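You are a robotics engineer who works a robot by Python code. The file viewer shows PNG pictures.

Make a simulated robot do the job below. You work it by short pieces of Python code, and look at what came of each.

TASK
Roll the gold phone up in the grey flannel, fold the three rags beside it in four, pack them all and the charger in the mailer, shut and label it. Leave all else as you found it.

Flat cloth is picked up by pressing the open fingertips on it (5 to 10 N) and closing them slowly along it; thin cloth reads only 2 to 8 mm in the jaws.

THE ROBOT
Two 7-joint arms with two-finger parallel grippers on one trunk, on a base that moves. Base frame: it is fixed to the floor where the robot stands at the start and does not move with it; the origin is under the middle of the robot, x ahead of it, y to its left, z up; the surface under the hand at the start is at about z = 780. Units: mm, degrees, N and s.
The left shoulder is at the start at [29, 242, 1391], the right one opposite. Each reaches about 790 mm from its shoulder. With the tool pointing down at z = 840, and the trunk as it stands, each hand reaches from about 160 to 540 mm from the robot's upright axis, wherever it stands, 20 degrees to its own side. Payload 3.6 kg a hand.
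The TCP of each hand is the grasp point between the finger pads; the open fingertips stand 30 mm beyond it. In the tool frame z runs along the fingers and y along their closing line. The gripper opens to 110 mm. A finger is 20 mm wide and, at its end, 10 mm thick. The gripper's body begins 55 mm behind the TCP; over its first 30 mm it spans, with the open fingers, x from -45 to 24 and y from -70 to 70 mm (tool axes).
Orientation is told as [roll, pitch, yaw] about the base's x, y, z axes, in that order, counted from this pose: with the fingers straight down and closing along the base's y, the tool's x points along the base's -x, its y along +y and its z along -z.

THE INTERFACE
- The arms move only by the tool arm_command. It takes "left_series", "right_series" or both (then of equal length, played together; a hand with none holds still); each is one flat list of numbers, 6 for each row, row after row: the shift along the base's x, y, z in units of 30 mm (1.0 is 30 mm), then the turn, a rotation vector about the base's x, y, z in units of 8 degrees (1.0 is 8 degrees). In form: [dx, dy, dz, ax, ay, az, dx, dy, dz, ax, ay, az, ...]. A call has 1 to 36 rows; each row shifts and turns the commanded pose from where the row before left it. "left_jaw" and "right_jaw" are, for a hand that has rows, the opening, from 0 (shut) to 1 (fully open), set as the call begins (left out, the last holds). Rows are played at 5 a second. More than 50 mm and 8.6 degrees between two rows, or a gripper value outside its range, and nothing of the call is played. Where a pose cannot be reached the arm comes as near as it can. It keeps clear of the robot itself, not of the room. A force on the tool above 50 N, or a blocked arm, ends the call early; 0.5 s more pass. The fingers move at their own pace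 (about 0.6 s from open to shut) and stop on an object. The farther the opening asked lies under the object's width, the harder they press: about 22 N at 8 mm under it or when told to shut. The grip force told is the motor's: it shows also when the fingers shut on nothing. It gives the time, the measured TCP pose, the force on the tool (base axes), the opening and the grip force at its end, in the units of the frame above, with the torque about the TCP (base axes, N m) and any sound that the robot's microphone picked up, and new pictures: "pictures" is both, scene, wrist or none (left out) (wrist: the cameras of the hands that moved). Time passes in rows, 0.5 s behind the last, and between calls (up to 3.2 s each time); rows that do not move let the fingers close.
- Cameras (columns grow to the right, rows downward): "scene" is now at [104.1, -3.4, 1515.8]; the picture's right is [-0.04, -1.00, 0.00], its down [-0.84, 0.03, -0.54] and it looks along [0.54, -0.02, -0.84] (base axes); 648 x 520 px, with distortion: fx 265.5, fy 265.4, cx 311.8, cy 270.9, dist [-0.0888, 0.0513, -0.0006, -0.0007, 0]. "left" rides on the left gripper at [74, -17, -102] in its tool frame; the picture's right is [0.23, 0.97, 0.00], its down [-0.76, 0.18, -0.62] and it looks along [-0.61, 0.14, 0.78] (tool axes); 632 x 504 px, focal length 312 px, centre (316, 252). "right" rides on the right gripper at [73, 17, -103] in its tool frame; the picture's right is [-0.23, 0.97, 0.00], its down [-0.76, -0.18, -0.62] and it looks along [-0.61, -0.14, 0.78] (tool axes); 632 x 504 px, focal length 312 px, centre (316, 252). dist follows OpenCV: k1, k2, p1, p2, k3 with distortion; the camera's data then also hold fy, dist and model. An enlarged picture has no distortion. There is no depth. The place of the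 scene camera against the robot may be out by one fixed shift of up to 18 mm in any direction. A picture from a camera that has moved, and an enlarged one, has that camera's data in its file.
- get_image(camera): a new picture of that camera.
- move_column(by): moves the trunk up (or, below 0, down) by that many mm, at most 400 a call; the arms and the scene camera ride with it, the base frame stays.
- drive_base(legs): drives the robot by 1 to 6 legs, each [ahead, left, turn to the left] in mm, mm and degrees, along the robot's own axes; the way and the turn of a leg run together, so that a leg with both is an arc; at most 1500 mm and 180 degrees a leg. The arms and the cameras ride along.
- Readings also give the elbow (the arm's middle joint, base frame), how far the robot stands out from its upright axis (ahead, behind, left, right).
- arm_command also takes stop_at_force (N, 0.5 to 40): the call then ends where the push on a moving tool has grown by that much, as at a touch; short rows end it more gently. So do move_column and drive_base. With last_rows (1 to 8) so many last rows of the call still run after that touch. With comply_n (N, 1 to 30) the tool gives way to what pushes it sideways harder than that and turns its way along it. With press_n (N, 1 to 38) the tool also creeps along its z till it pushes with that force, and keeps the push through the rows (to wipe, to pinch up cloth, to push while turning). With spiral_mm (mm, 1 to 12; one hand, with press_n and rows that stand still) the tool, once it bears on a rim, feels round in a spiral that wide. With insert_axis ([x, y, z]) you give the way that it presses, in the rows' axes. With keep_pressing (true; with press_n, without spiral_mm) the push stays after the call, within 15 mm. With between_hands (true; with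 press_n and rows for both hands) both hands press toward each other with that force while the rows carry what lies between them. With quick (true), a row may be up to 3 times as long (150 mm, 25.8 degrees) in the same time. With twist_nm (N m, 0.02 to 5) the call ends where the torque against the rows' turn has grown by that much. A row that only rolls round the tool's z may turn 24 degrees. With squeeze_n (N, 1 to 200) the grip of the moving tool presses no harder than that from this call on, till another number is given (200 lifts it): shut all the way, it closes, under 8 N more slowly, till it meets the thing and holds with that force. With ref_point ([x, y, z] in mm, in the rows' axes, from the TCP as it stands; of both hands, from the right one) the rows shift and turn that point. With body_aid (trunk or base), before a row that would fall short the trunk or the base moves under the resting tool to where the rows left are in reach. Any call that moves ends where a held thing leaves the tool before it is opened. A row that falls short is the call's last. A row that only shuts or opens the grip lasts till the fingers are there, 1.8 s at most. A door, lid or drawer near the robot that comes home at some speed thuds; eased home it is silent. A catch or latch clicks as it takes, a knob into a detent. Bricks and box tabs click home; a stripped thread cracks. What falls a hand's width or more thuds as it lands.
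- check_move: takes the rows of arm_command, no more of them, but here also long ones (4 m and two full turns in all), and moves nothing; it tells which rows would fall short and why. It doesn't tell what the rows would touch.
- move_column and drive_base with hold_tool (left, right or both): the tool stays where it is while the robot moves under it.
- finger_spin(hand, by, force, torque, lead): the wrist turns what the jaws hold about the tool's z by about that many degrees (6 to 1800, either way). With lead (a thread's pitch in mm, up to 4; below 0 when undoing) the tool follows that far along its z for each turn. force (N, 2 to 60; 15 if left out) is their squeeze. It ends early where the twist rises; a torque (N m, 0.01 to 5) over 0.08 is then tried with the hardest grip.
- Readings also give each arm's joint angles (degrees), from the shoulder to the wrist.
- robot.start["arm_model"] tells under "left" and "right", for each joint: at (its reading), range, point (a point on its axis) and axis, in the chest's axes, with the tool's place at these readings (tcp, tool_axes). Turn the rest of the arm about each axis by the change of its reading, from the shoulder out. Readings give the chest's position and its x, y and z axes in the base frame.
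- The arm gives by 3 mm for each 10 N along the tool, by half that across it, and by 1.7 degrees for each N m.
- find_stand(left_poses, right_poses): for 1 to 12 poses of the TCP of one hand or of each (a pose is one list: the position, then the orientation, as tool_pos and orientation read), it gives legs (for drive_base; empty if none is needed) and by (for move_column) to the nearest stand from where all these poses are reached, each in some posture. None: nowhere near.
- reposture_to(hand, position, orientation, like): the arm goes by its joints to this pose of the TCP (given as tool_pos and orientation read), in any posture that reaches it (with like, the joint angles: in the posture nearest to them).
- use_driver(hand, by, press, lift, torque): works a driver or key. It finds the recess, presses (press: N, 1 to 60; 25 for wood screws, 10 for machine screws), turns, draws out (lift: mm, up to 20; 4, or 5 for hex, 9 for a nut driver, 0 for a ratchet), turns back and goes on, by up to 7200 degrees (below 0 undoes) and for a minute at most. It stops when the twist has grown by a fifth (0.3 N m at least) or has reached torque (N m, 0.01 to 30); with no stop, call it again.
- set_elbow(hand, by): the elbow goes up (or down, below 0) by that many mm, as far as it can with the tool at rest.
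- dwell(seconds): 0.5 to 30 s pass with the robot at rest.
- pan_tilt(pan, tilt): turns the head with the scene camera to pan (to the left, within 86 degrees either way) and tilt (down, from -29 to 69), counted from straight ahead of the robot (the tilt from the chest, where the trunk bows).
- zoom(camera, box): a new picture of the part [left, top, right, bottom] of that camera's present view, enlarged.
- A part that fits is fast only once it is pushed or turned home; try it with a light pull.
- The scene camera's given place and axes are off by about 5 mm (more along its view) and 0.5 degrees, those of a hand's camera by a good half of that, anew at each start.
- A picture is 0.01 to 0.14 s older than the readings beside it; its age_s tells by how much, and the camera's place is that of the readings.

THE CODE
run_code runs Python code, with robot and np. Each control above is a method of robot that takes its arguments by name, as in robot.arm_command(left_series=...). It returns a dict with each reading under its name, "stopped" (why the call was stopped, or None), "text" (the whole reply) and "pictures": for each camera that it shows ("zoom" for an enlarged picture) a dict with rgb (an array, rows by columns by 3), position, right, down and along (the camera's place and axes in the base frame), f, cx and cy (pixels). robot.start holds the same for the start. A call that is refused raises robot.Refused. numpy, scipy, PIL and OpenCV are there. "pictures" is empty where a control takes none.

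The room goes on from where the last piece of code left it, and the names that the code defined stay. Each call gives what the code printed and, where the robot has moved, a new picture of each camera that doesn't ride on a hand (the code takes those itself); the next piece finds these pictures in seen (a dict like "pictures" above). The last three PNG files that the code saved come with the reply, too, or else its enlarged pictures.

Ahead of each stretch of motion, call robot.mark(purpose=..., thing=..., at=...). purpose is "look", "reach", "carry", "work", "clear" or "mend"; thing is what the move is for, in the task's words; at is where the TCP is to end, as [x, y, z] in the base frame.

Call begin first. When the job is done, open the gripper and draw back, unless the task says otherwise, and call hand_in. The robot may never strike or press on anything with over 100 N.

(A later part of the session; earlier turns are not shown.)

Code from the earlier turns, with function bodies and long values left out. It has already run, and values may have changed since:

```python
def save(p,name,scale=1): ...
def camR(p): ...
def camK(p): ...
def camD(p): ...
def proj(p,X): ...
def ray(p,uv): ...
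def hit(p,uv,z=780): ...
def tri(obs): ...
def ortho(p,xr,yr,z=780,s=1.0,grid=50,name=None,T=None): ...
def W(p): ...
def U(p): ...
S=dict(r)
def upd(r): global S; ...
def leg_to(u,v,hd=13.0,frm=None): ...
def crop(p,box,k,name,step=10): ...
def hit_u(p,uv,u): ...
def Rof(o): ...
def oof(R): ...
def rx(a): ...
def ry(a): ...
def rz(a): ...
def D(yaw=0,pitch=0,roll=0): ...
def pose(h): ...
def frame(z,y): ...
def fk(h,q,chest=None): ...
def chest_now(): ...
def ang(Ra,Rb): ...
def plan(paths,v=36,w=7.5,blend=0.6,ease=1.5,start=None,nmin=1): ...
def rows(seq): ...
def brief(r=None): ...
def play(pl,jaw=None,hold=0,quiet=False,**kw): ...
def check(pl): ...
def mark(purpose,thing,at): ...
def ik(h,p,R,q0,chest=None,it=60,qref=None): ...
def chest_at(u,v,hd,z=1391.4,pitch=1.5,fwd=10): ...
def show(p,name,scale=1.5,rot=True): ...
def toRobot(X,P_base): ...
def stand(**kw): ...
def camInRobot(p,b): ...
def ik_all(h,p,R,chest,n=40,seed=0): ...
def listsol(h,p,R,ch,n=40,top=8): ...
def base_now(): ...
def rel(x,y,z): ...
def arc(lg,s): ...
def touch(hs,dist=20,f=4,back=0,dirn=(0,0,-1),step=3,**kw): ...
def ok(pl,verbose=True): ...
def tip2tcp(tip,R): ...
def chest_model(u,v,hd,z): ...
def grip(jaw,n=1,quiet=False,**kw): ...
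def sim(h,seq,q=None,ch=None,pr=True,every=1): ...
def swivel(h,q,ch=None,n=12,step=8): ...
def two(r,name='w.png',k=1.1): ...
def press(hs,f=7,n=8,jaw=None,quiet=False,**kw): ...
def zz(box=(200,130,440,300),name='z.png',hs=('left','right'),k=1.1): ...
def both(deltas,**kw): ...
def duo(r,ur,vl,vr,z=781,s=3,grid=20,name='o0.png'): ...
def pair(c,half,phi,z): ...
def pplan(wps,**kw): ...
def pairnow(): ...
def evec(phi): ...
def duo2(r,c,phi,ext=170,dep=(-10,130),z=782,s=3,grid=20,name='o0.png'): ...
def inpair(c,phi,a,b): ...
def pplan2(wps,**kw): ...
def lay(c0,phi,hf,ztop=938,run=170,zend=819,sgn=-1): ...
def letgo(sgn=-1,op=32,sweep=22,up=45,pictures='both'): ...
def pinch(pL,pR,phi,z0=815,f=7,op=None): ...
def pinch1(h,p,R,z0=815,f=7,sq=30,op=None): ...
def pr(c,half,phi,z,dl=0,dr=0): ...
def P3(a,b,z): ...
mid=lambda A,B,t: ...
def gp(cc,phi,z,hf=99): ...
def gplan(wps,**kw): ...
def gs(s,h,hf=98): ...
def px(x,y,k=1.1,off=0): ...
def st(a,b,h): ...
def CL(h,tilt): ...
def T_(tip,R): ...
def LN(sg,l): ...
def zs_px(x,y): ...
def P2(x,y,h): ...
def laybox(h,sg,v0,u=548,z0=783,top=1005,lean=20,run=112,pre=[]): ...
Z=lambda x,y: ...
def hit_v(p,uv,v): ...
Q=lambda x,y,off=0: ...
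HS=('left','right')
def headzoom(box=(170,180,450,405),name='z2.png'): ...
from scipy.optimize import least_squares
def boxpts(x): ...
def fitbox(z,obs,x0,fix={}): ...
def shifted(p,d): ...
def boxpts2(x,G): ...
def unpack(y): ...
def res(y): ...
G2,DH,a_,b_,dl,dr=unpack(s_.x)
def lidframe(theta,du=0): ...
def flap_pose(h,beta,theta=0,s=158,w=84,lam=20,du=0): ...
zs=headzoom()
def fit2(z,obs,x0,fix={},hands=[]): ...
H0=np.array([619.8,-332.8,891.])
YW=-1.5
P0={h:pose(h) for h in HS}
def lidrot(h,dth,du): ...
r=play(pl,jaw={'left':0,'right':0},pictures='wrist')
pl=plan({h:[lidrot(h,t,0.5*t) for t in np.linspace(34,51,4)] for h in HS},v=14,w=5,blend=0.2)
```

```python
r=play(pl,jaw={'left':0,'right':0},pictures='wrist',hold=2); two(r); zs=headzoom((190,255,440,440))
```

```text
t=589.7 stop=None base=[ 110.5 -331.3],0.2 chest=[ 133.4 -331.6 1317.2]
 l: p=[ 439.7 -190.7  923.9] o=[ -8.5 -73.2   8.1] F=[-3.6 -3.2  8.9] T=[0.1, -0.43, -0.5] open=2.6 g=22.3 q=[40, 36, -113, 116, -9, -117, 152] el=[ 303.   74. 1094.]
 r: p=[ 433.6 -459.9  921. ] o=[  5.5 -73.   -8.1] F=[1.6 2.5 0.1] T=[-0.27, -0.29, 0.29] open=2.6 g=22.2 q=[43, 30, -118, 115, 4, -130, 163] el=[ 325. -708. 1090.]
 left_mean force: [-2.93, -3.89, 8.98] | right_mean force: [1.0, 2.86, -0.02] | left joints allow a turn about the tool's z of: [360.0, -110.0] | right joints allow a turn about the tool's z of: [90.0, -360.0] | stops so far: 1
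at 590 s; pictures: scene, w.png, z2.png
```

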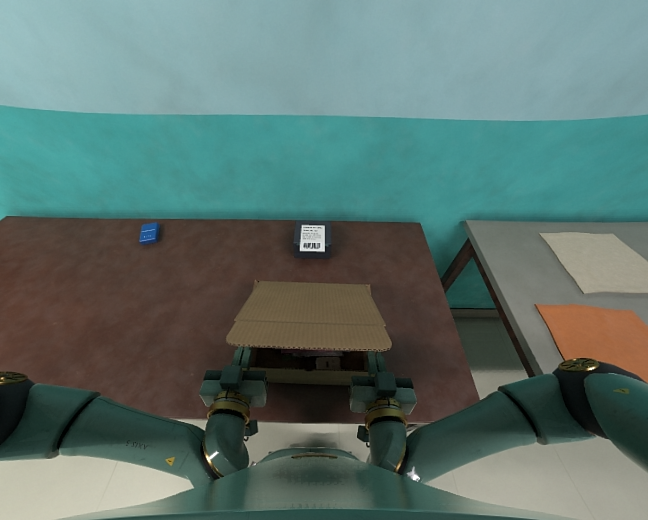

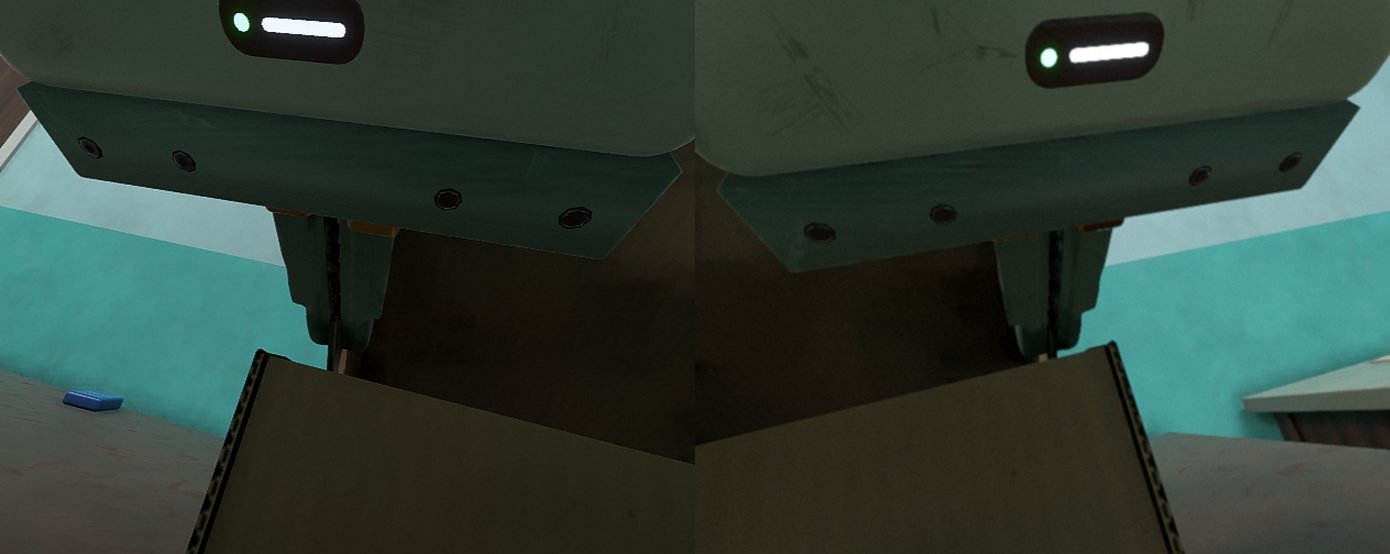

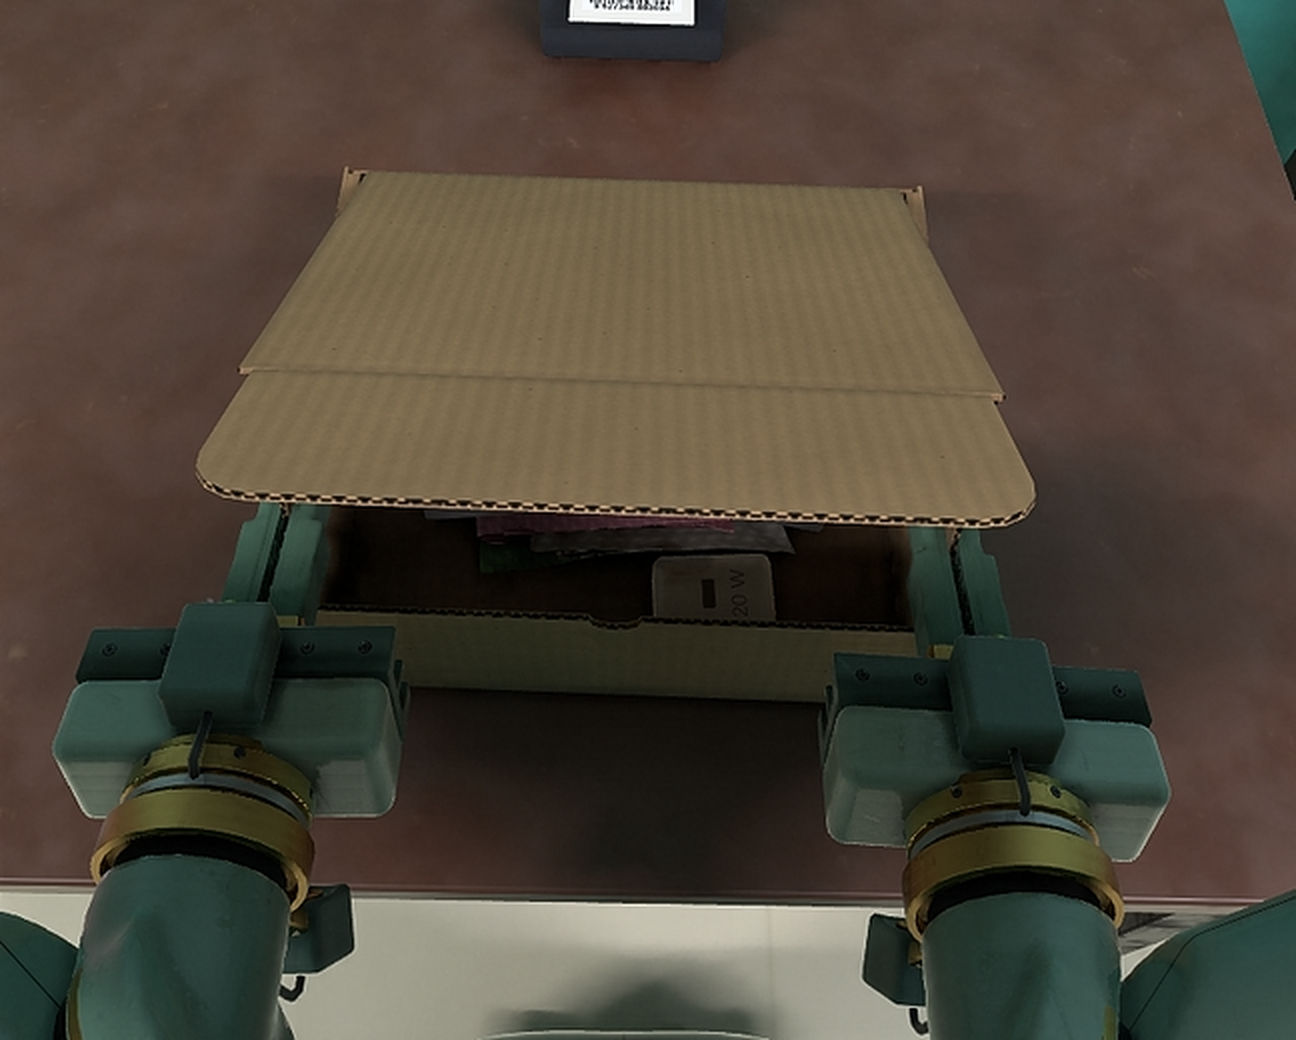

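```python
X4=fit2(zs,dict(btopL=(345,168),btopR=(923,186),lidL=(238,371),lidR=(1005,398),tuckL=(235,496),tuckR=(990,523)),[645,-333,-1.5,53,92,92,0],fix={4:92,5:92})
print('front wall top',U(hit(shifted(zs,DH),Z(560,615),891.6)),U(hit(shifted(zs,DH),Z(800,627),891.6)),'notch',U(hit(shifted(zs,DH),Z(617,619),891.6)))
print(pose('left'),pose('right'))
```

```text
u,v,yaw,theta,bL,bR,gamma [ 648.  -332.5   -1.8   55.    92.    92.    -0.1] rms px 2.2
front wall top [[ 424.9 -301.5  891.6]] [[ 420.3 -401.7  891.6]] notch [[ 423.3 -325.4  891.6]]
(array([ 439.7, -190.7,  923.9]), array([[-0.3,  0. ,  1. ],
       [-0. ,  1. , -0. ],
       [-1. , -0. , -0.3]])) (array([ 433.6, -459.9,  921. ]), array([[-0.3,  0. ,  1. ],
       [ 0. ,  1. , -0. ],
       [-1. ,  0. , -0.3]]))
at 590 s; pictures: none, as the robot has not moved
```

```python
HB=np.array([648,-332.5,891.6]); YW=-1.8; LL=220.8
def tuck_pt(al,ga,t,b):
    B=rz(YW); a=np.radians(al); e_=np.radians(al-ga)
    cr=np.array([-LL*np.cos(a),b,LL*np.sin(a)]); d=np.array([-np.cos(e_),0,np.sin(e_)]); m=np.array([np.sin(e_),0,np.cos(e_)])
    return HB+B@(cr+t*d),B@m
def mkR(z,x):
    z=np.array(z,float); z/=np.linalg.norm(z); x=np.array(x,float); x-=z*(x@z); x/=np.linalg.norm(x); return np.c_[x,np.cross(z,x),z]
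RA=mkR((0.05,0.6,-0.8),(-1,0,0)); RB=mkR((0.5,0.66,-0.56),(-0.8,0.6,0))
def pusher(al,ga,t=58,b=42,gap=0,R=None):
    R=mid(RA,RB,np.clip((35.5-al+ga)/101,0,1)) if R is None else R
    c_,m=tuck_pt(al,ga,t,b); off=10*abs(R[:,0]@m)+10*abs(R[:,1]@m)
    low=-(10*np.sign(R[:,0]@m)*R[:,0]+10*np.sign(R[:,1]@m)*R[:,1])
    return T_(c_+m*(1.7+gap+off)-(low-m*(low@m))*0.6,R)
p,R=pose('right'); sdir=rz(YW)@np.array([-0.81,0,0.58])
way=[(p+sdir*30+[0,-3,0],R),(p+sdir*30+[6,-95,18],D(0,-62)),T_([440,-575,1040],D(0,-25,15)),T_([440,-500,1105],RA),pusher(35.5,0,gap=32,b=20),pusher(35.5,0,gap=6)]
pl=plan({'right':way},v=[12,26,32,32,32,18],blend=0.4); print(ok(pl),len(pl['right'])); q=sim('right',pl['right'],every=3)
f=plan({'right':[pusher(35.5,g) for g in np.linspace(0,101,11)]},v=12,start={'right':way[-1]},blend=0.2); sim('right',f['right'],q=q,every=3);
```

```text
right hand would fall short: row 9, 10, 11, 12, 13, 14, 15, 16, 17, 22, 23, 24, 25, 26 (row 9: joint 4 at its end (1 is at the shoulder); short by 10.0 mm and 3.0 degrees; another posture of the arm reaches the last pose; with body_aid the robot looks for a place from which the rows are in reach)
False 27
[ 430. -460.  923.] [  43.   31. -118.  115.    4. -131.  163.] 0 el [ 323. -709. 1090.]
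[ 410. -479.  942.] [  42.   35. -119.  123.    4. -133.  161.] 0 el [ 314. -733. 1099.]
[ 415. -550.  958.] [  58.   50. -131.  135.    3. -118.  157.] 0 el [ 321. -798. 1176.]
[ 422. -569. 1015.] [  89.   67. -139.  142.   18.  -83.  137.] 58 el [ 291. -853. 1285.]
[ 428. -575. 1073.] [ 119.   80. -139.  142.   68.  -61.   98.] 47 el [ 231. -877. 1328.]
[ 436. -530. 1117.] [ 124.   73. -134.  138.  110.  -49.   71.] 0 el [ 261. -865. 1356.]
[ 442. -451. 1123.] [ 120.   55. -131.  136.  108.  -35.   78.] 0 el [ 340. -814. 1390.]
[ 446. -358. 1116.] [ 117.   33. -127.  131.   89.  -27.  106.] 0 el [ 413. -722. 1412.]
[ 436. -301. 1095.] [ 110.   22. -122.  126.   75.  -30.  125.] 0 el [ 444. -666. 1388.]
[ 434. -297. 1091.] [ 109.   22. -121.  126.   73.  -31.  127.] 0 el [ 447. -663. 1383.]
[ 432. -297. 1088.] [ 108.   22. -121.  126.   72.  -32.  128.] 0 el [ 447. -663. 1379.]
[ 415. -299. 1060.] [  92.   27. -115.  132.   49.  -47.  152.] 0 el [ 445. -689. 1297.]
[ 400. -297. 1032.] [  77.   28. -112.  134.   33.  -60.  165.] 0 el [ 427. -696. 1225.]
[ 413. -298. 1000.] [  58.   31. -104.  130.   18.  -65.  170.] 0 el [ 381. -708. 1148.]
[ 423. -297.  991.] [ 50.  31. -98. 128.  12. -65. 170.] 0 el [ 357. -710. 1121.]
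at 590 s; pictures: scene
```

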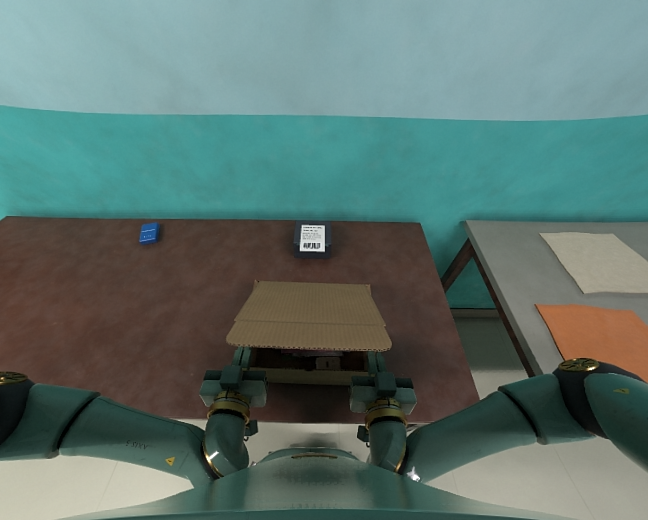

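```python
RB=mkR((0.5,0.62,-0.6),(-1,-0.1,0))
ch=chest_model(25,-331,0,1317); q=S['right_joint angles']; ql=S['left_joint angles']
for u_ in np.linspace(110,25,6):
    q,*_=ik('right',*pose('right'),q,chest_model(u_,-331,0,1317)); ql,*_=ik('left',*pose('left'),ql,chest_model(u_,-331,0,1317))
print(q.round(),ql.round())
def way_r():
    p,R=pose('right')
    return [(p+sdir*30+[0,-3,0],R),(p+sdir*30+[6,-95,18],D(0,-60)),T_([445,-572,1040],D(0,-22,12)),T_([440,-500,1105],RA),pusher(35.5,0,gap=32,b=20),pusher(35.5,0,gap=6)]
way=way_r(); pl=plan({'right':way},v=[12,26,32,32,32,18],blend=0.4); q=sim('right',pl['right'],q=q,ch=ch,every=3)
f=plan({'right':[pusher(35.5,g) for g in np.linspace(0,101,11)]+[pusher(20,101,t=50),pusher(16,100,t=45)]},v=12,start={'right':way[-1]},blend=0.2); sim('right',f['right'],q=q,ch=ch,every=3);
```

```text
[  55.   28. -119.  107.    7. -116.  160.] [  51.   34. -112.  108.   -5. -104.  150.]
[ 430. -460.  923.] [  55.   29. -119.  108.    7. -116.  160.] 0 el [ 283. -699. 1126.]
[ 410. -479.  942.] [  56.   34. -119.  117.    8. -118.  158.] 0 el [ 275. -726. 1138.]
[ 415. -550.  958.] [  72.   48. -129.  127.    9. -100.  150.] 0 el [ 270. -789. 1214.]
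[ 425. -567. 1016.] [  98.   59. -133.  135.   34.  -70.  128.] 0 el [ 250. -828. 1310.]
[ 434. -571. 1074.] [ 123.   60. -139.  129.   82.  -49.   90.] 0 el [ 231. -832. 1381.]
[ 438. -530. 1117.] [ 122.   59. -133.  119.  126.  -45.   54.] 0 el [ 235. -829. 1384.]
[ 442. -451. 1123.] [ 118.   47. -128.  116.  132.  -38.   56.] 0 el [ 285. -785. 1393.]
[ 446. -359. 1116.] [ 117.   29. -128.  112.  127.  -27.   66.] 0 el [ 337. -703. 1411.]
[ 436. -301. 1095.] [ 117.   16. -131.  109.  121.  -18.   74.] 0 el [ 357. -637. 1418.]
[ 434. -297. 1091.] [ 117.   15. -132.  109.  121.  -16.   74.] 0 el [ 358. -631. 1419.]
[ 432. -297. 1088.] [ 117.   14. -133.  109.  120.  -15.   75.] 0 el [ 358. -628. 1420.]
[ 413. -298. 1059.] [ 123.    2. -145.  117.  152.   16.   34.] 14 el [ 351. -567. 1450.]
[ 399. -296. 1029.] [ 115.    3. -145.  120.  162.   35.    9.] 4 el [ 367. -571. 1408.]
[ 412. -296.  997.] [ 105.    4. -145.  118.  156.   52.   -3.] 0 el [ 379. -576. 1352.]
[ 414. -296.  965.] [  97.    4. -145.  113.  151.   58.   -7.] 0 el [ 381. -579. 1310.]
[ 407. -296.  932.] [  90.    5. -145.  109.  148.   58.   -9.] 0 el [ 378. -581. 1273.]
[ 406. -296.  928.] [  90.    5. -145.  108.  148.   58.   -9.] 0 el [ 378. -581. 1270.]
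at 590 s; pictures: none, as the robot has not moved
```

```python
RA=D(0,0); RB=D(0,-52)
def pusher(al,ga,t=58,b=-14,gap=0,R=None):
    R=rz(YW)@mid(RA,RB,np.clip((35.5-al+ga)/101,0,1)) if R is None else R
    c_,m=tuck_pt(al,ga,t,b); sx=np.sign(R[:,0]@m)
    return T_(c_+m*(1.7+gap)+10*sx*R[:,0],R)
def way_r():
    p,R=pose('right')
    return [(p+sdir*30+[0,-3,0],R),(p+sdir*30+[6,-95,18],D(0,-60)),T_([440,-572,1040],D(0,-22)),T_([432,-490,1102],RA),pusher(35.5,0,gap=30,b=-34),pusher(35.5,0,gap=6)]
q=S['right_joint angles']
for u_ in np.linspace(110,25,6): q,*_=ik('right',*pose('right'),q,chest_model(u_,-331,0,1317))
way=way_r(); pl=plan({'right':way},v=[12,26,32,32,32,18],blend=0.4); q=sim('right',pl['right'],q=q,ch=ch,every=3)
f=plan({'right':[pusher(35.5,g) for g in np.linspace(0,101,11)]+[pusher(20,101,t=50),pusher(16,100,t=45)]},v=12,start={'right':way[-1]},blend=0.2); sim('right',f['right'],q=q,ch=ch,every=3)
for g in (0,25,50,75,101): c_,m=tuck_pt(35.5,g,58,-14); p_,R_=pusher(35.5,g); print(g,c_,m.round(2),p_+30*R_[:,2],round(R_[:,0]@m,2))
```

```text
[ 430. -460.  923.] [  55.   29. -119.  108.    7. -116.  160.] 0 el [ 283. -700. 1126.]
[ 411. -481.  942.] [  56.   34. -120.  117.    8. -118.  158.] 0 el [ 276. -728. 1140.]
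[ 416. -552.  960.] [  73.   49. -129.  128.   10.  -98.  150.] 0 el [ 269. -792. 1218.]
[ 423. -565. 1024.] [  97.   56. -129.  136.   46.  -80.  126.] 0 el [ 264. -817. 1310.]
[ 430. -548. 1087.] [ 116.   49. -126.  128.   94.  -74.  102.] 0 el [ 279. -794. 1385.]
[ 435. -468. 1128.] [ 119.   32. -121.  113.  127.  -79.   95.] 0 el [ 326. -715. 1424.]
[ 446. -376. 1112.] [ 115.   15. -118.  101.  129.  -77.  100.] 0 el [ 360. -628. 1415.]
[ 435. -340. 1090.] [ 112.    9. -118.   98.  127.  -74.  104.] 0 el [ 368. -593. 1402.]
[ 433. -340. 1087.] [ 112.    8. -119.   99.  127.  -74.  104.] 0 el [ 369. -593. 1401.]
[ 413. -339. 1060.] [ 116.    4. -125.  112.  102.  -65.  127.] 0 el [ 364. -569. 1418.]
[ 408. -339. 1027.] [ 115.   -6. -133.  118.   78.  -71.  158.] 0 el [ 363. -518. 1407.]
[ 400. -339.  995.] [  97.   -2. -130.  118.   70. -100.  170.] 0 el [ 379. -537. 1315.]
[ 410. -339.  966.] [  79.    3. -125.  112.   58. -119.  170.] 0 el [ 366. -566. 1220.]
[ 402. -339.  932.] [  74.    2. -127.  107.   54. -117.  170.] 0 el [ 357. -562. 1195.]
[ 399. -339.  918.] [  73.    2. -128.  105.   52. -116.  170.] 0 el [ 353. -559. 1186.]
0 [ 420.7 -339.4 1053.5] [ 0.6 -0.   0.8] [ 431.7 -339.7 1054.9] -0.58
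25 [ 410.9 -339.1 1030.4] [ 0.2 -0.   1. ] [ 420.9 -339.4 1034.3] -0.4
50 [ 411.8 -339.1 1005.3] [-0.2  0.   1. ] [ 420.3 -339.4 1011.3] -0.19
75 [ 423.2 -339.4  982.9] [-0.6  0.   0.8] [ 414.3 -339.2  978. ] 0.02
101 [ 443.9 -340.1  967. ] [-0.9  0.   0.4] [ 436.2 -339.8  959.9] 0.23
at 590 s; pictures: none, as the robot has not moved
```

```python
RA=D(90,0); RB=D(90,-50)
def pusher(al,ga,t=None,b=0,gap=0,R=None):
    k=np.clip((35.5-al+ga)/101,0,1); R=rz(YW)@mid(RA,RB,k) if R is None else R
    c_,m=tuck_pt(al,ga,(64-10*k) if t is None else t,b)
    return T_(c_+m*(1.7+gap+10*abs(R[:,1]@m)+10*abs(R[:,0]@m)),R)
def way_r():
    p,R=pose('right')
    return [(p+sdir*30+[0,-3,0],R),(p+sdir*30+[6,-95,18],D(5,-60)),T_([436,-572,1040],D(35,-22)),T_([428,-490,1102],D(65,-4)),pusher(35.5,0,gap=30,b=-22),pusher(35.5,0,gap=6)]
q=S['right_joint angles']
for u_ in np.linspace(110,25,6): q,*_=ik('right',*pose('right'),q,chest_model(u_,-331,0,1317))
way=way_r(); pl=plan({'right':way},v=[12,26,32,32,32,18],blend=0.4); q=sim('right',pl['right'],q=q,ch=ch,every=4)
f=plan({'right':[pusher(35.5,g) for g in np.linspace(0,101,11)]+[pusher(20,101,t=50),pusher(16,100,t=45)]},v=12,start={'right':way[-1]},blend=0.2); sim('right',f['right'],q=q,ch=ch,every=4)
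mark('reach','mailer tuck flap',way[-1][0])
r=upd(robot.drive_base(legs=[leg_to(25,-331)],hold_tool='both')); brief(r)
zs=headzoom((200,240,430,410))
```

```text
[ 430. -460.  923.] [  55.   29. -119.  108.    7. -116.  160.] 0 el [ 283. -700. 1126.]
[ 412. -507.  947.] [  62.   39. -124.  121.    9. -112.  154.] 0 el [ 279. -751. 1167.]
[ 418. -560.  993.] [  92.   52. -137.  135.   23.  -84.  127.] 0 el [ 276. -805. 1287.]
[ 424. -570. 1063.] [ 125.   47. -145.  134.   71.  -61.   79.] 0 el [ 272. -791. 1410.]
[ 426. -507. 1119.] [ 132.   33. -138.  123.  115.  -60.   33.] 0 el [ 295. -724. 1470.]
[ 434. -393. 1122.] [ 124.   15. -126.  107.  131.  -68.   14.] 0 el [ 343. -631. 1454.]
[ 424. -325. 1098.] [ 118.    4. -123.   99.  132.  -68.   12.] 0 el [ 360. -569. 1430.]
[ 422. -325. 1095.] [ 118.    4. -123.   99.  131.  -68.   12.] 0 el [ 360. -569. 1429.]
[ 400. -325. 1057.] [ 123.   -5. -132.  112.  102.  -54.   40.] 0 el [ 347. -522. 1450.]
[ 404. -325. 1013.] [ 120.  -19. -140.  116.   75.  -63.   78.] 0 el [ 337. -453. 1423.]
[ 414. -325.  974.] [ 104.  -21. -145.  111.   69.  -91.   95.] 0 el [ 353. -445. 1343.]
[ 402. -325.  931.] [  92.  -18. -145.  106.   65.  -98.   94.] 0 el [ 359. -461. 1285.]
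[ 401. -325.  928.] [  91.  -18. -145.  105.   65.  -98.   94.] 0 el [ 359. -462. 1280.]
t=592.1 stop=None base=[  25.5 -335.3],-0.2 chest=[  47.2 -331.8 1316.9]
 l: p=[ 439.8 -191.3  922.3] o=[ -9.1 -72.9   8.7] F=[-0.3 -2.7  7. ] T=[0.04, -0.31, -0.5] open=2.6 g=21.9 q=[50, 34, -112, 108, -5, -104, 150] el=[ 259.   63. 1121.]
 r: p=[ 432.2 -460.   920. ] o=[  5.  -72.8  -7.8] F=[ 0.2  2.9 -0.3] T=[-0.31, -0.04, 0.26] open=2.6 g=22.0 q=[54, 28, -118, 107, 7, -116, 159] el=[ 281. -698. 1125.]
 stops so far: 1
at 592 s; pictures: scene, z2.png
```

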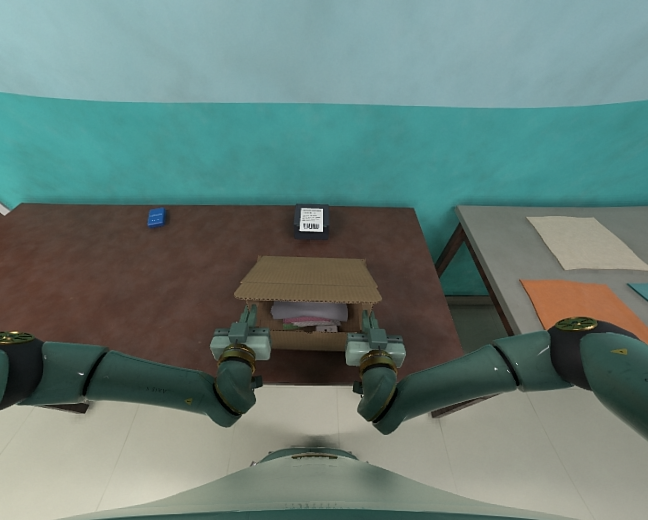

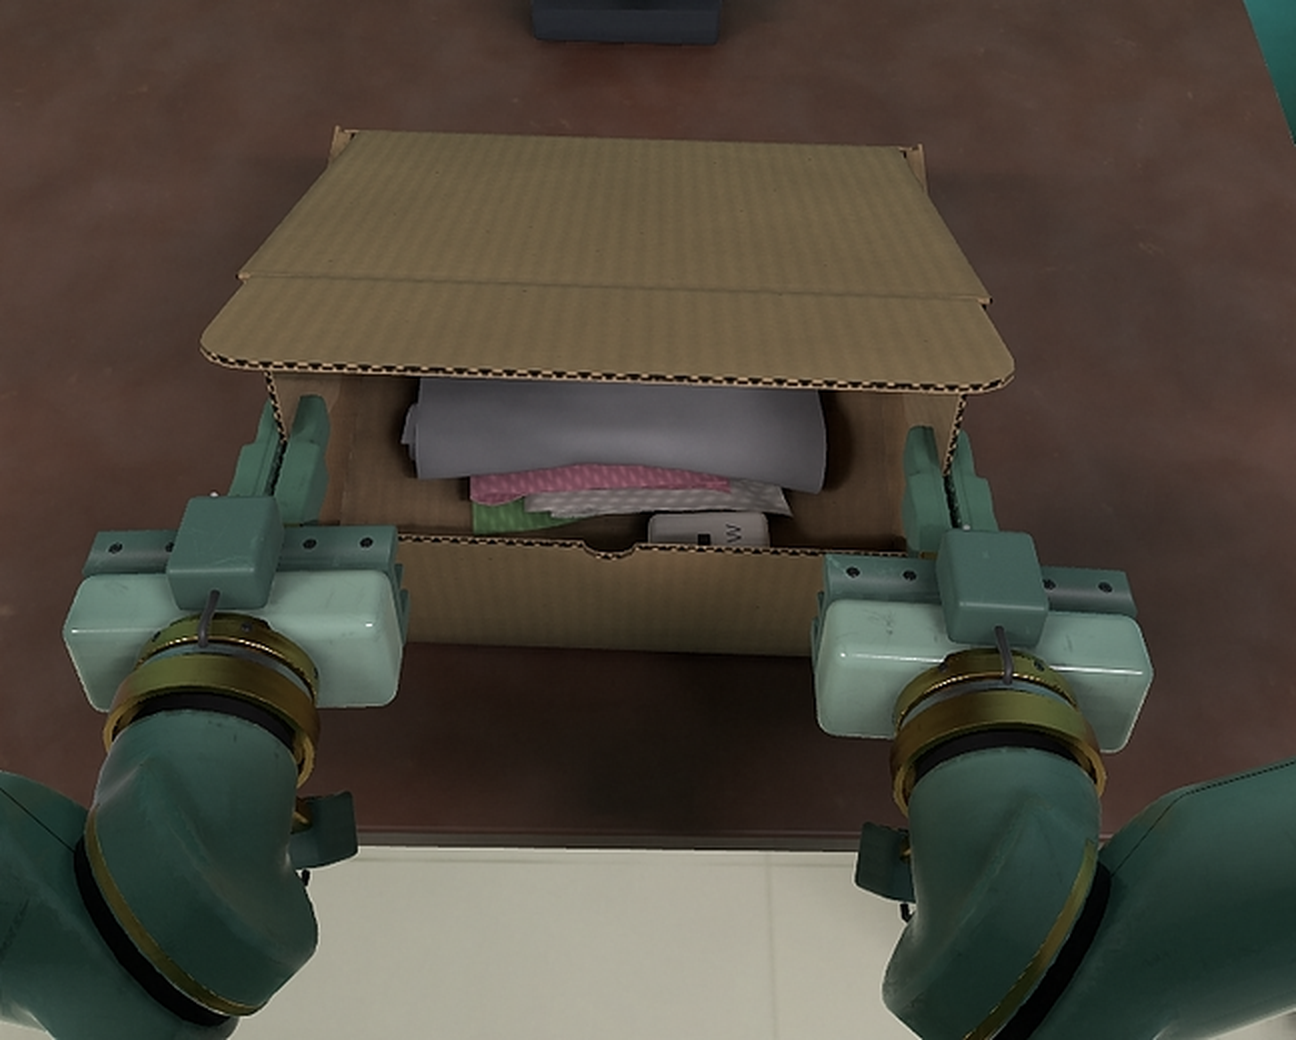

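```python
X5=fit2(zs,dict(btopL=(334,127),btopR=(923,145),lidL=(237,277),lidR=(992,301),tuckL=(238,364),tuckR=(972,389)),X4,fix={4:92,5:92})
way=way_r()
tst=plan({'right':way+[pusher(35.5,g) for g in (25,50,75,101)]+[pusher(16,100,t=45)]},v=48,w=8.5,blend=0,ease=0.1); print(len(tst['right']),ok(tst))
pl=plan({'right':way},v=[12,26,32,32,32,18],blend=0.4)
if ok(pl) and ok(tst):
    grip({'right':14},n=1,quiet=True)
    r=play(pl,pictures='wrist'); r=grip({'right':0},n=1,pictures='wrist',quiet=True); two(r); zs=headzoom((200,220,430,400))
```

```text
u,v,yaw,theta,bL,bR,gamma [ 647.7 -332.9   -2.1   55.2   92.    92.     0.1] rms px 2.8
25 True
t=594.4 stop=stopped in row 7 (right hand): the force on the tool passed its limit at 51 N (the readings are from after the stop); the commanded pose is now the measured one base=[  25.7 -335.4],-0.2 chest=[  47.5 -330.4 1317.6]
 l: p=[ 436.7 -208.8  924.2] o=[ -9.  -72.1   5.8] F=[-0.2 -8.3  0.3] T=[0.33, -0.03, -0.18] open=3.3 g=22.1 q=[50, 33, -112, 108, -5, -102, 148] el=[ 263.   55. 1120.]
 r: p=[ 410.1 -500.4  951.3] o=[ -0.7 -64.5   4.6] F=[0.4 7.3 0. ] T=[0.13, 0.04, 0.15] open=28.5 g=3.8 q=[58, 43, -118, 123, 3, -102, 144] el=[ 260. -769. 1166.]
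 right joints allow a turn about the tool's z of: [150.0, -340.0] | stops so far: 2, the hardest at 51 N | stopped in row 7 (right hand): the force on the tool passed its limit at 51 N (the readings are from after the stop); the commanded pose is now the measured one
at 595 s; hardest force stop 51 N; pictures: scene, w.png, z2.png
```

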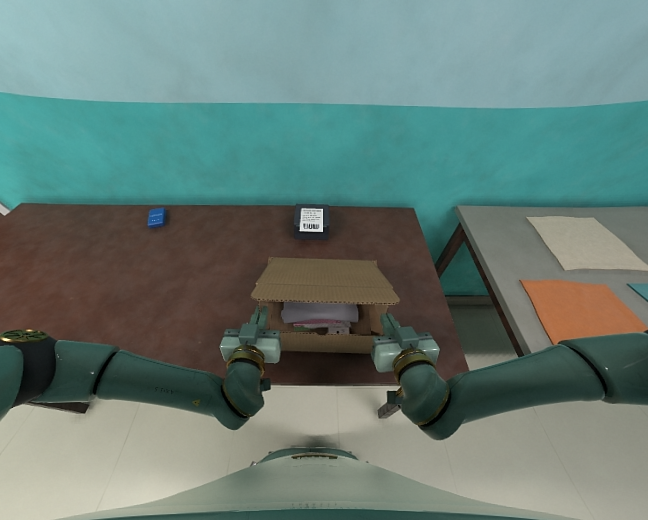

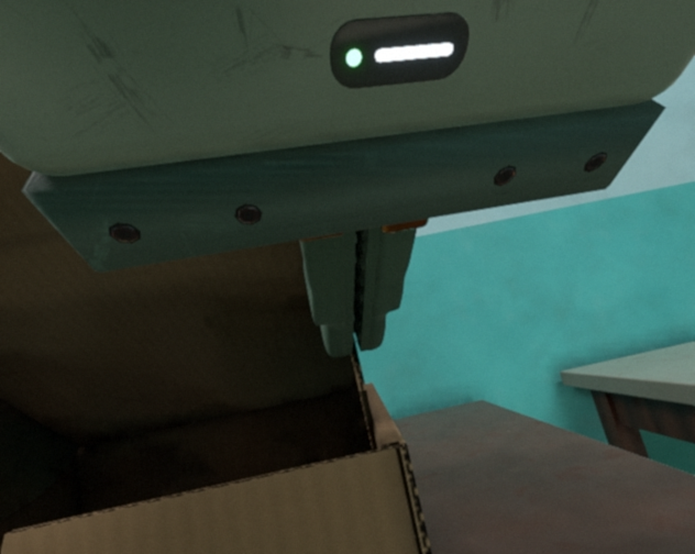

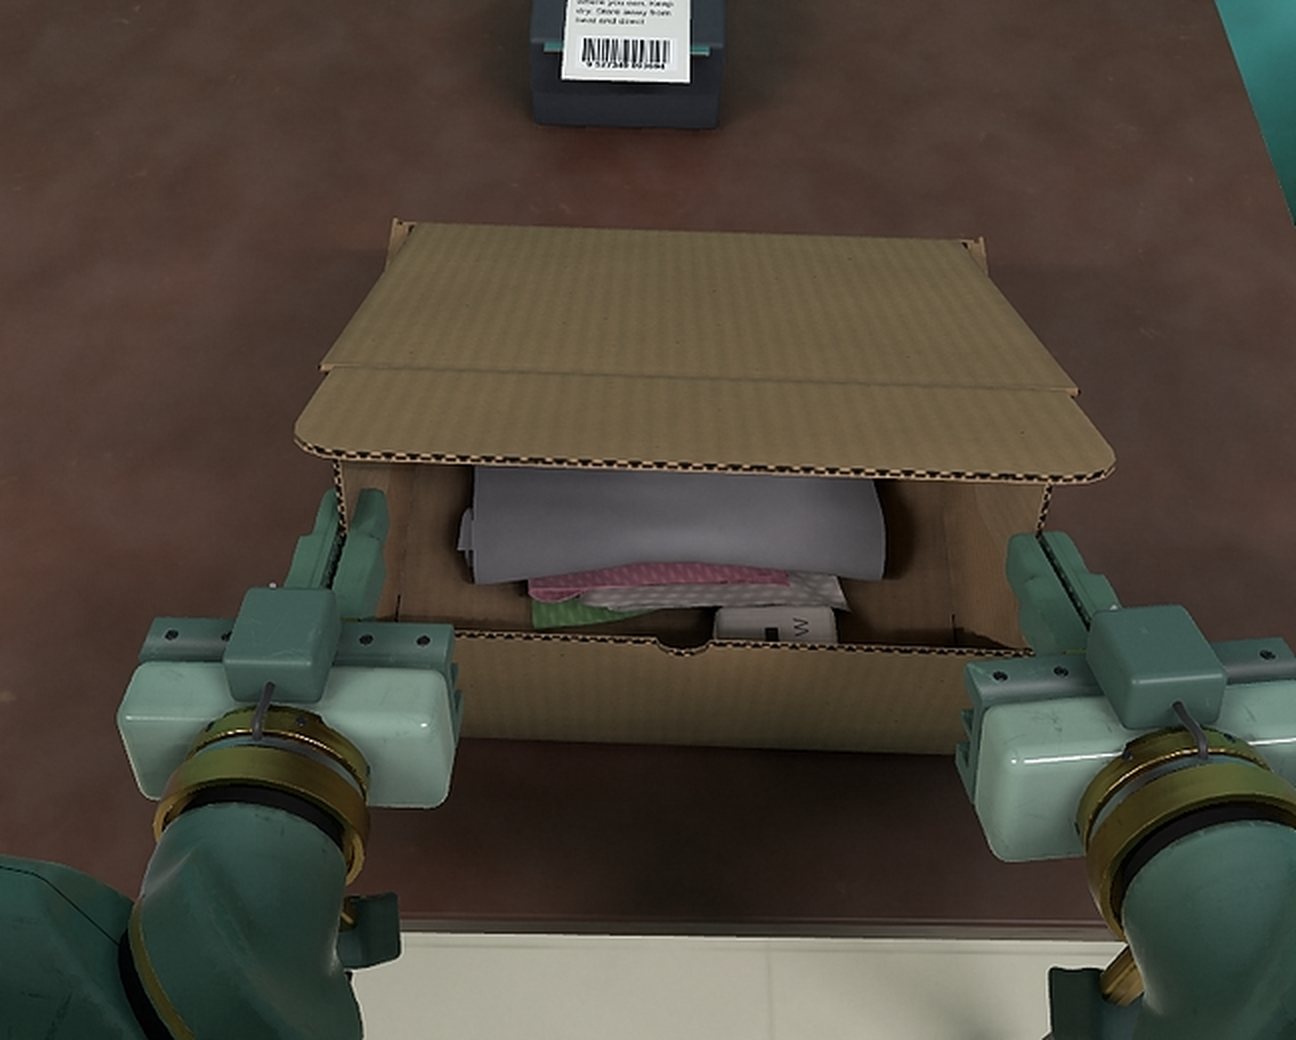

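```python
import inspect
print(HB,YW,LL)
for h in HS:
    p,R=pose(h); print(h,p.round(1),R.round(3))
print({k:(v if not isinstance(v,(dict,)) else '...') for k,v in S.items() if k not in('pictures','text')})
```

```text
[ 648.  -332.5  891.6] -1.8 220.8
left [ 435.4 -215.6  924.4] [[-0.3  0.   1. ]
 [-0.   1.  -0.1]
 [-1.  -0.1 -0.3]]
right [ 408.9 -495.3  951.5] [[-0.4 -0.1  0.9]
 [-0.   1.   0.1]
 [-0.9  0.  -0.4]]
{'stopped': None, 't': 595.3, 'left_tool_pos': [472.7, -112.1, 924.4], 'left_orientation': [-9.7, -72.1, 19.5], 'left_contact_force': [4.7, -23.8, -0.2], 'left_wrist_torque': [0.33, 0.16, -0.12], 'left_opening': 3.3, 'left_finger_force': 22.2, 'left_joint angles': [50.1, 31.9, -111.8, 108.1, -4.7, -102.5, 147.9], 'left_elbow': [245.1, 110.0, 1118.0], 'right_tool_pos': [509.8, -390.6, 951.5], 'right_orientation': [0.2, -64.5, 17.6], 'right_contact_force': [-4.5, 24.0, 0.2], 'right_wrist_torque': [0.24, 0.21, 0.69], 'right_opening': 1.9, 'right_finger_force': 21.6, 'right_joint angles': [58.4, 42.9, -118.2, 123.4, 2.4, -101.4, 143.5], 'right_elbow': [427.1, -688.1, 1165.0], 'trunk travel left (down, up)': [-430.0, 333.0], 'robot x, y, heading': [100.5, -321.0, 12.8], 'stands out': [440.0, 300.0, 450.0, 510.0], 'chest position': [121.0, -312.6, 1317.5], 'chest axes': [[0.9728, 0.2248, -0.0563], [-0.2252, 0.9743, 0.0001], [0.0549, 0.0126, 0.9984]], 'head pan, tilt': [-0.1, 52.0], 'cut short': 'leg 1', "left joints allow a turn about the tool's z of": [360.0, -110.0], "right joints allow a turn about the tool's z of": [150.0, -340.0], 'right hand out of reach, approached as far as the arm can': 'row 2 (row 2: joint 1, 2 at its end (1 is at the shoulder); short by 4.0 mm and 0.0 degrees)', 'a touch in row 3; it went on from row 8': '', 'a touch in row 7; it went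 on from row 8': '', 'left_mean force': [3.92, -19.5, 0.17], 'right_mean force': [-3.8, 19.98, -0.37], 'stopped in row 6 (right hand)': "the force on the tool changed by as much as was asked; the commanded pose now lies on the row's line, as far along as the tool got", 'stopped in row 7 (right hand)': 'the force on the tool passed its limit at 51 N (the readings are from after the stop); the commanded pose is now the measured one', 'stopped in row 2 (right hand)': "the force on the tool changed by as much as was asked; the commanded pose now lies on the row's line, as far along as the tool got", 'stops so far': '2, the hardest at 51 N', 'stopped in leg 1': "the robot was blocked (the scanner: something stands in the base's way); the commanded pose is now the measured one", 'stopped in row 4 (right hand)': "the force on the tool changed by as much as was asked; the commanded pose now lies on the row's line, as far along as the tool got", 'stopped in row 8 (right hand)': "the force on the tool changed by as much as was asked; the commanded pose now lies on the row's line, as far along as the tool got"}
at 595 s; pictures: none, as the robot has not moved
```

```python
rl=robot.get_image(camera='left'); rr_=robot.get_image(camera='right')
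two({'pictures':{'left':rl['pictures']['left'],'right':rr_['pictures']['right']}},k=1.3)
zs=headzoom((200,220,430,400))
print(sdir)
```

```text
[-0.8  0.   0.6]
at 595 s; pictures: w.png, z2.png
```

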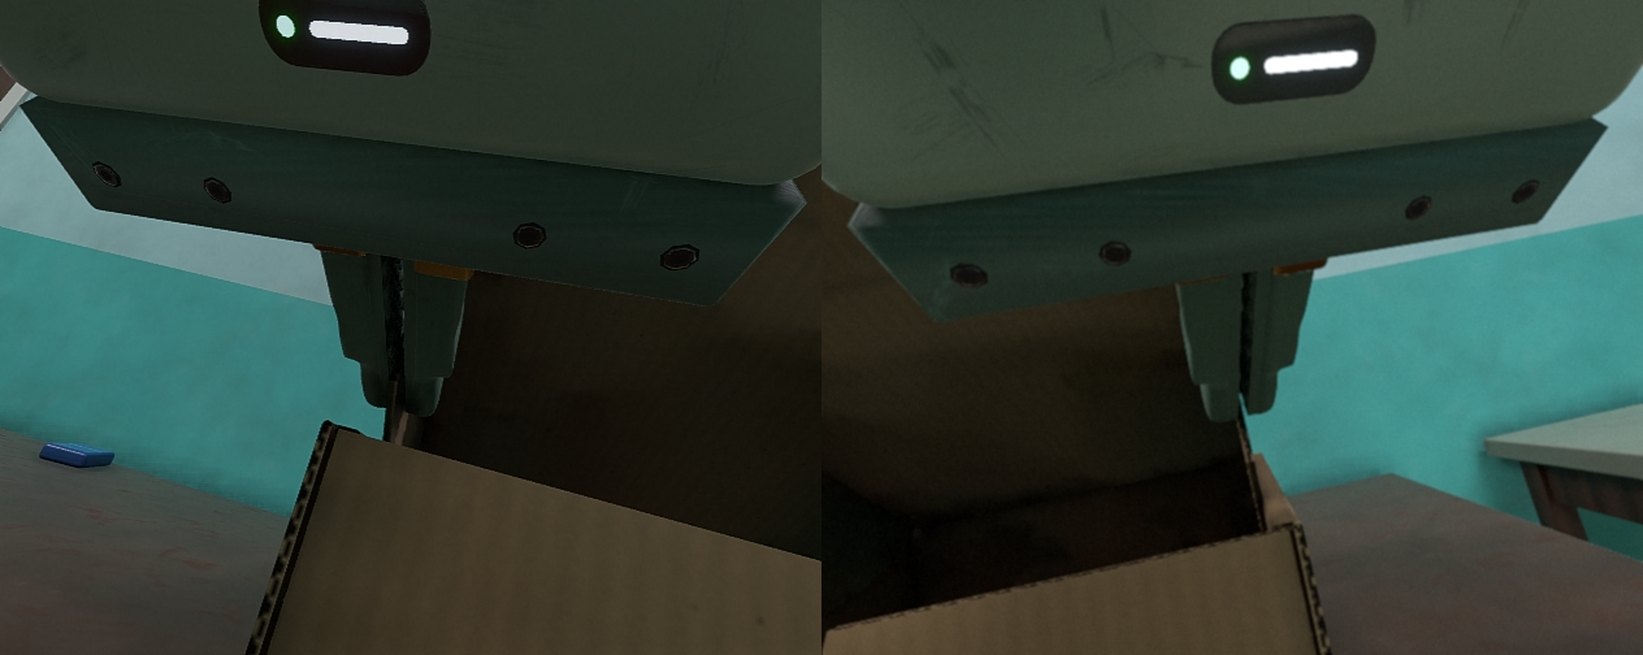

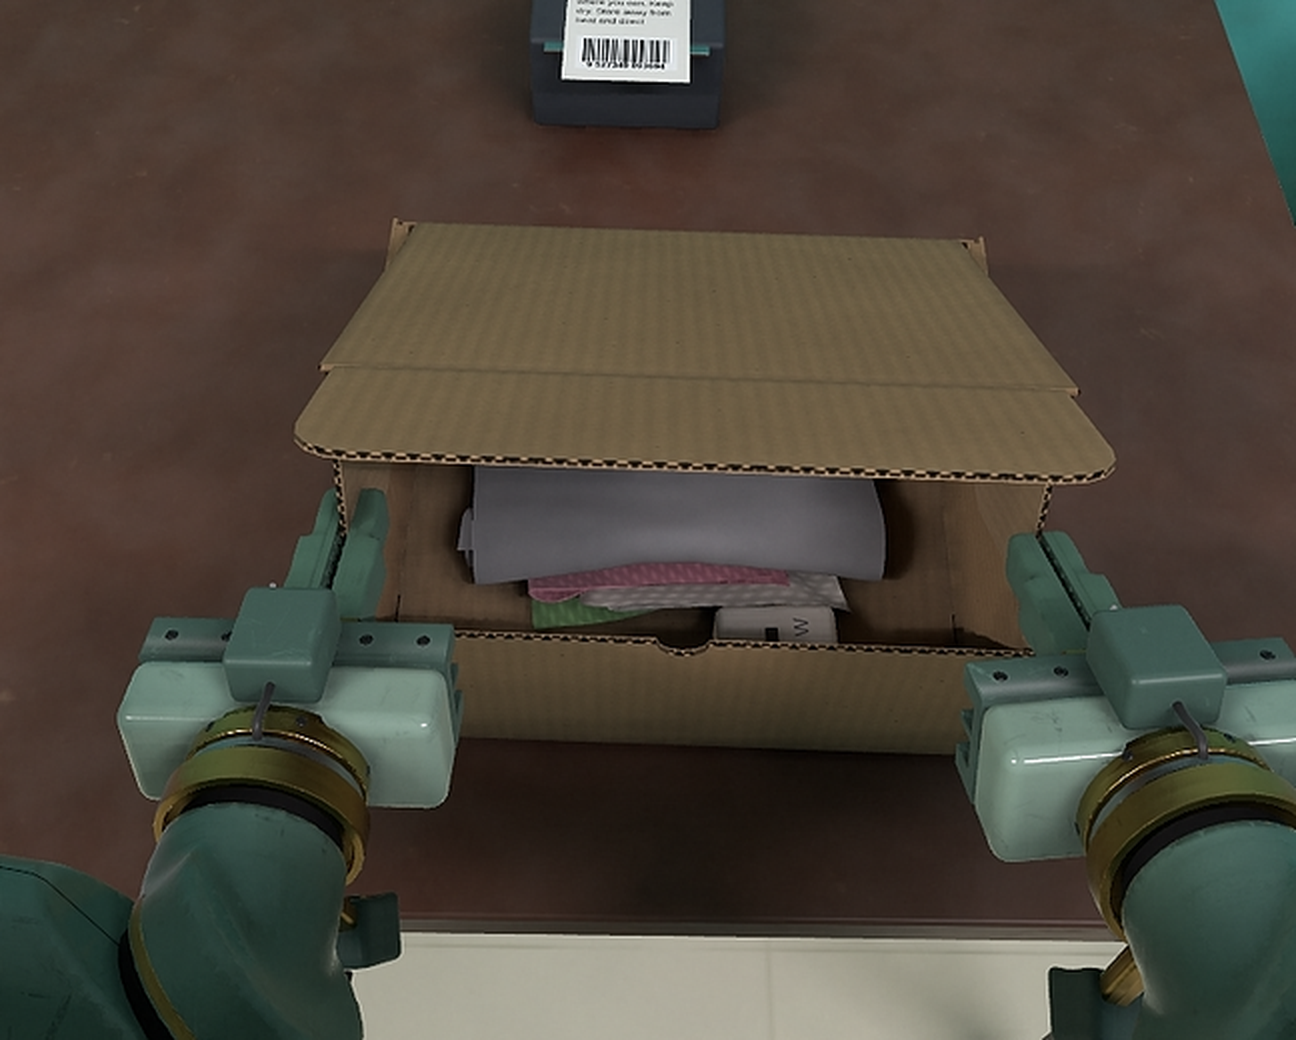

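```python
p,R=pose('right')
tgt=p-R[:,2]*45+[0,3,0]
pl=plan({'right':[(tgt,R)]},v=12)
print(tgt.round(1),ok(pl))
mark('mend','mailer side flap',tgt)
grip({'right':26},n=1,quiet=True)
r=play(pl,stop_at_force=15,pictures='wrist')
rl=robot.get_image(camera='left'); r['pictures']['left']=rl['pictures']['left']
two(r,k=1.3)
zs=headzoom((200,220,430,400))
```

```text
[ 368.4 -495.7  970.9] True
t=599.6 stop=None base=[  25.7 -335.4],-0.2 chest=[  47.2 -332.1 1317.8]
 l: p=[ 436.5 -208.2  924.2] o=[ -9.5 -72.3   6.6] F=[ 0.  -2.1  1. ] T=[0.15, 0.04, -0.23] open=2.6 g=21.7 q=[50, 33, -112, 108, -5, -102, 148] el=[ 262.   57. 1120.]
 r: p=[ 369.6 -504.5  969.4] o=[  2.4 -64.2   3.7] F=[0.7 0.  0. ] T=[0.01, 0.07, 0.02] open=25.9 g=0.1 q=[56, 48, -119, 132, -1, -105, 143] el=[ 240. -786. 1166.]
 right joints allow a turn about the tool's z of: [160.0, -340.0] | stops so far: 2, the hardest at 51 N
at 600 s; pictures: scene, w.png, z2.png
```

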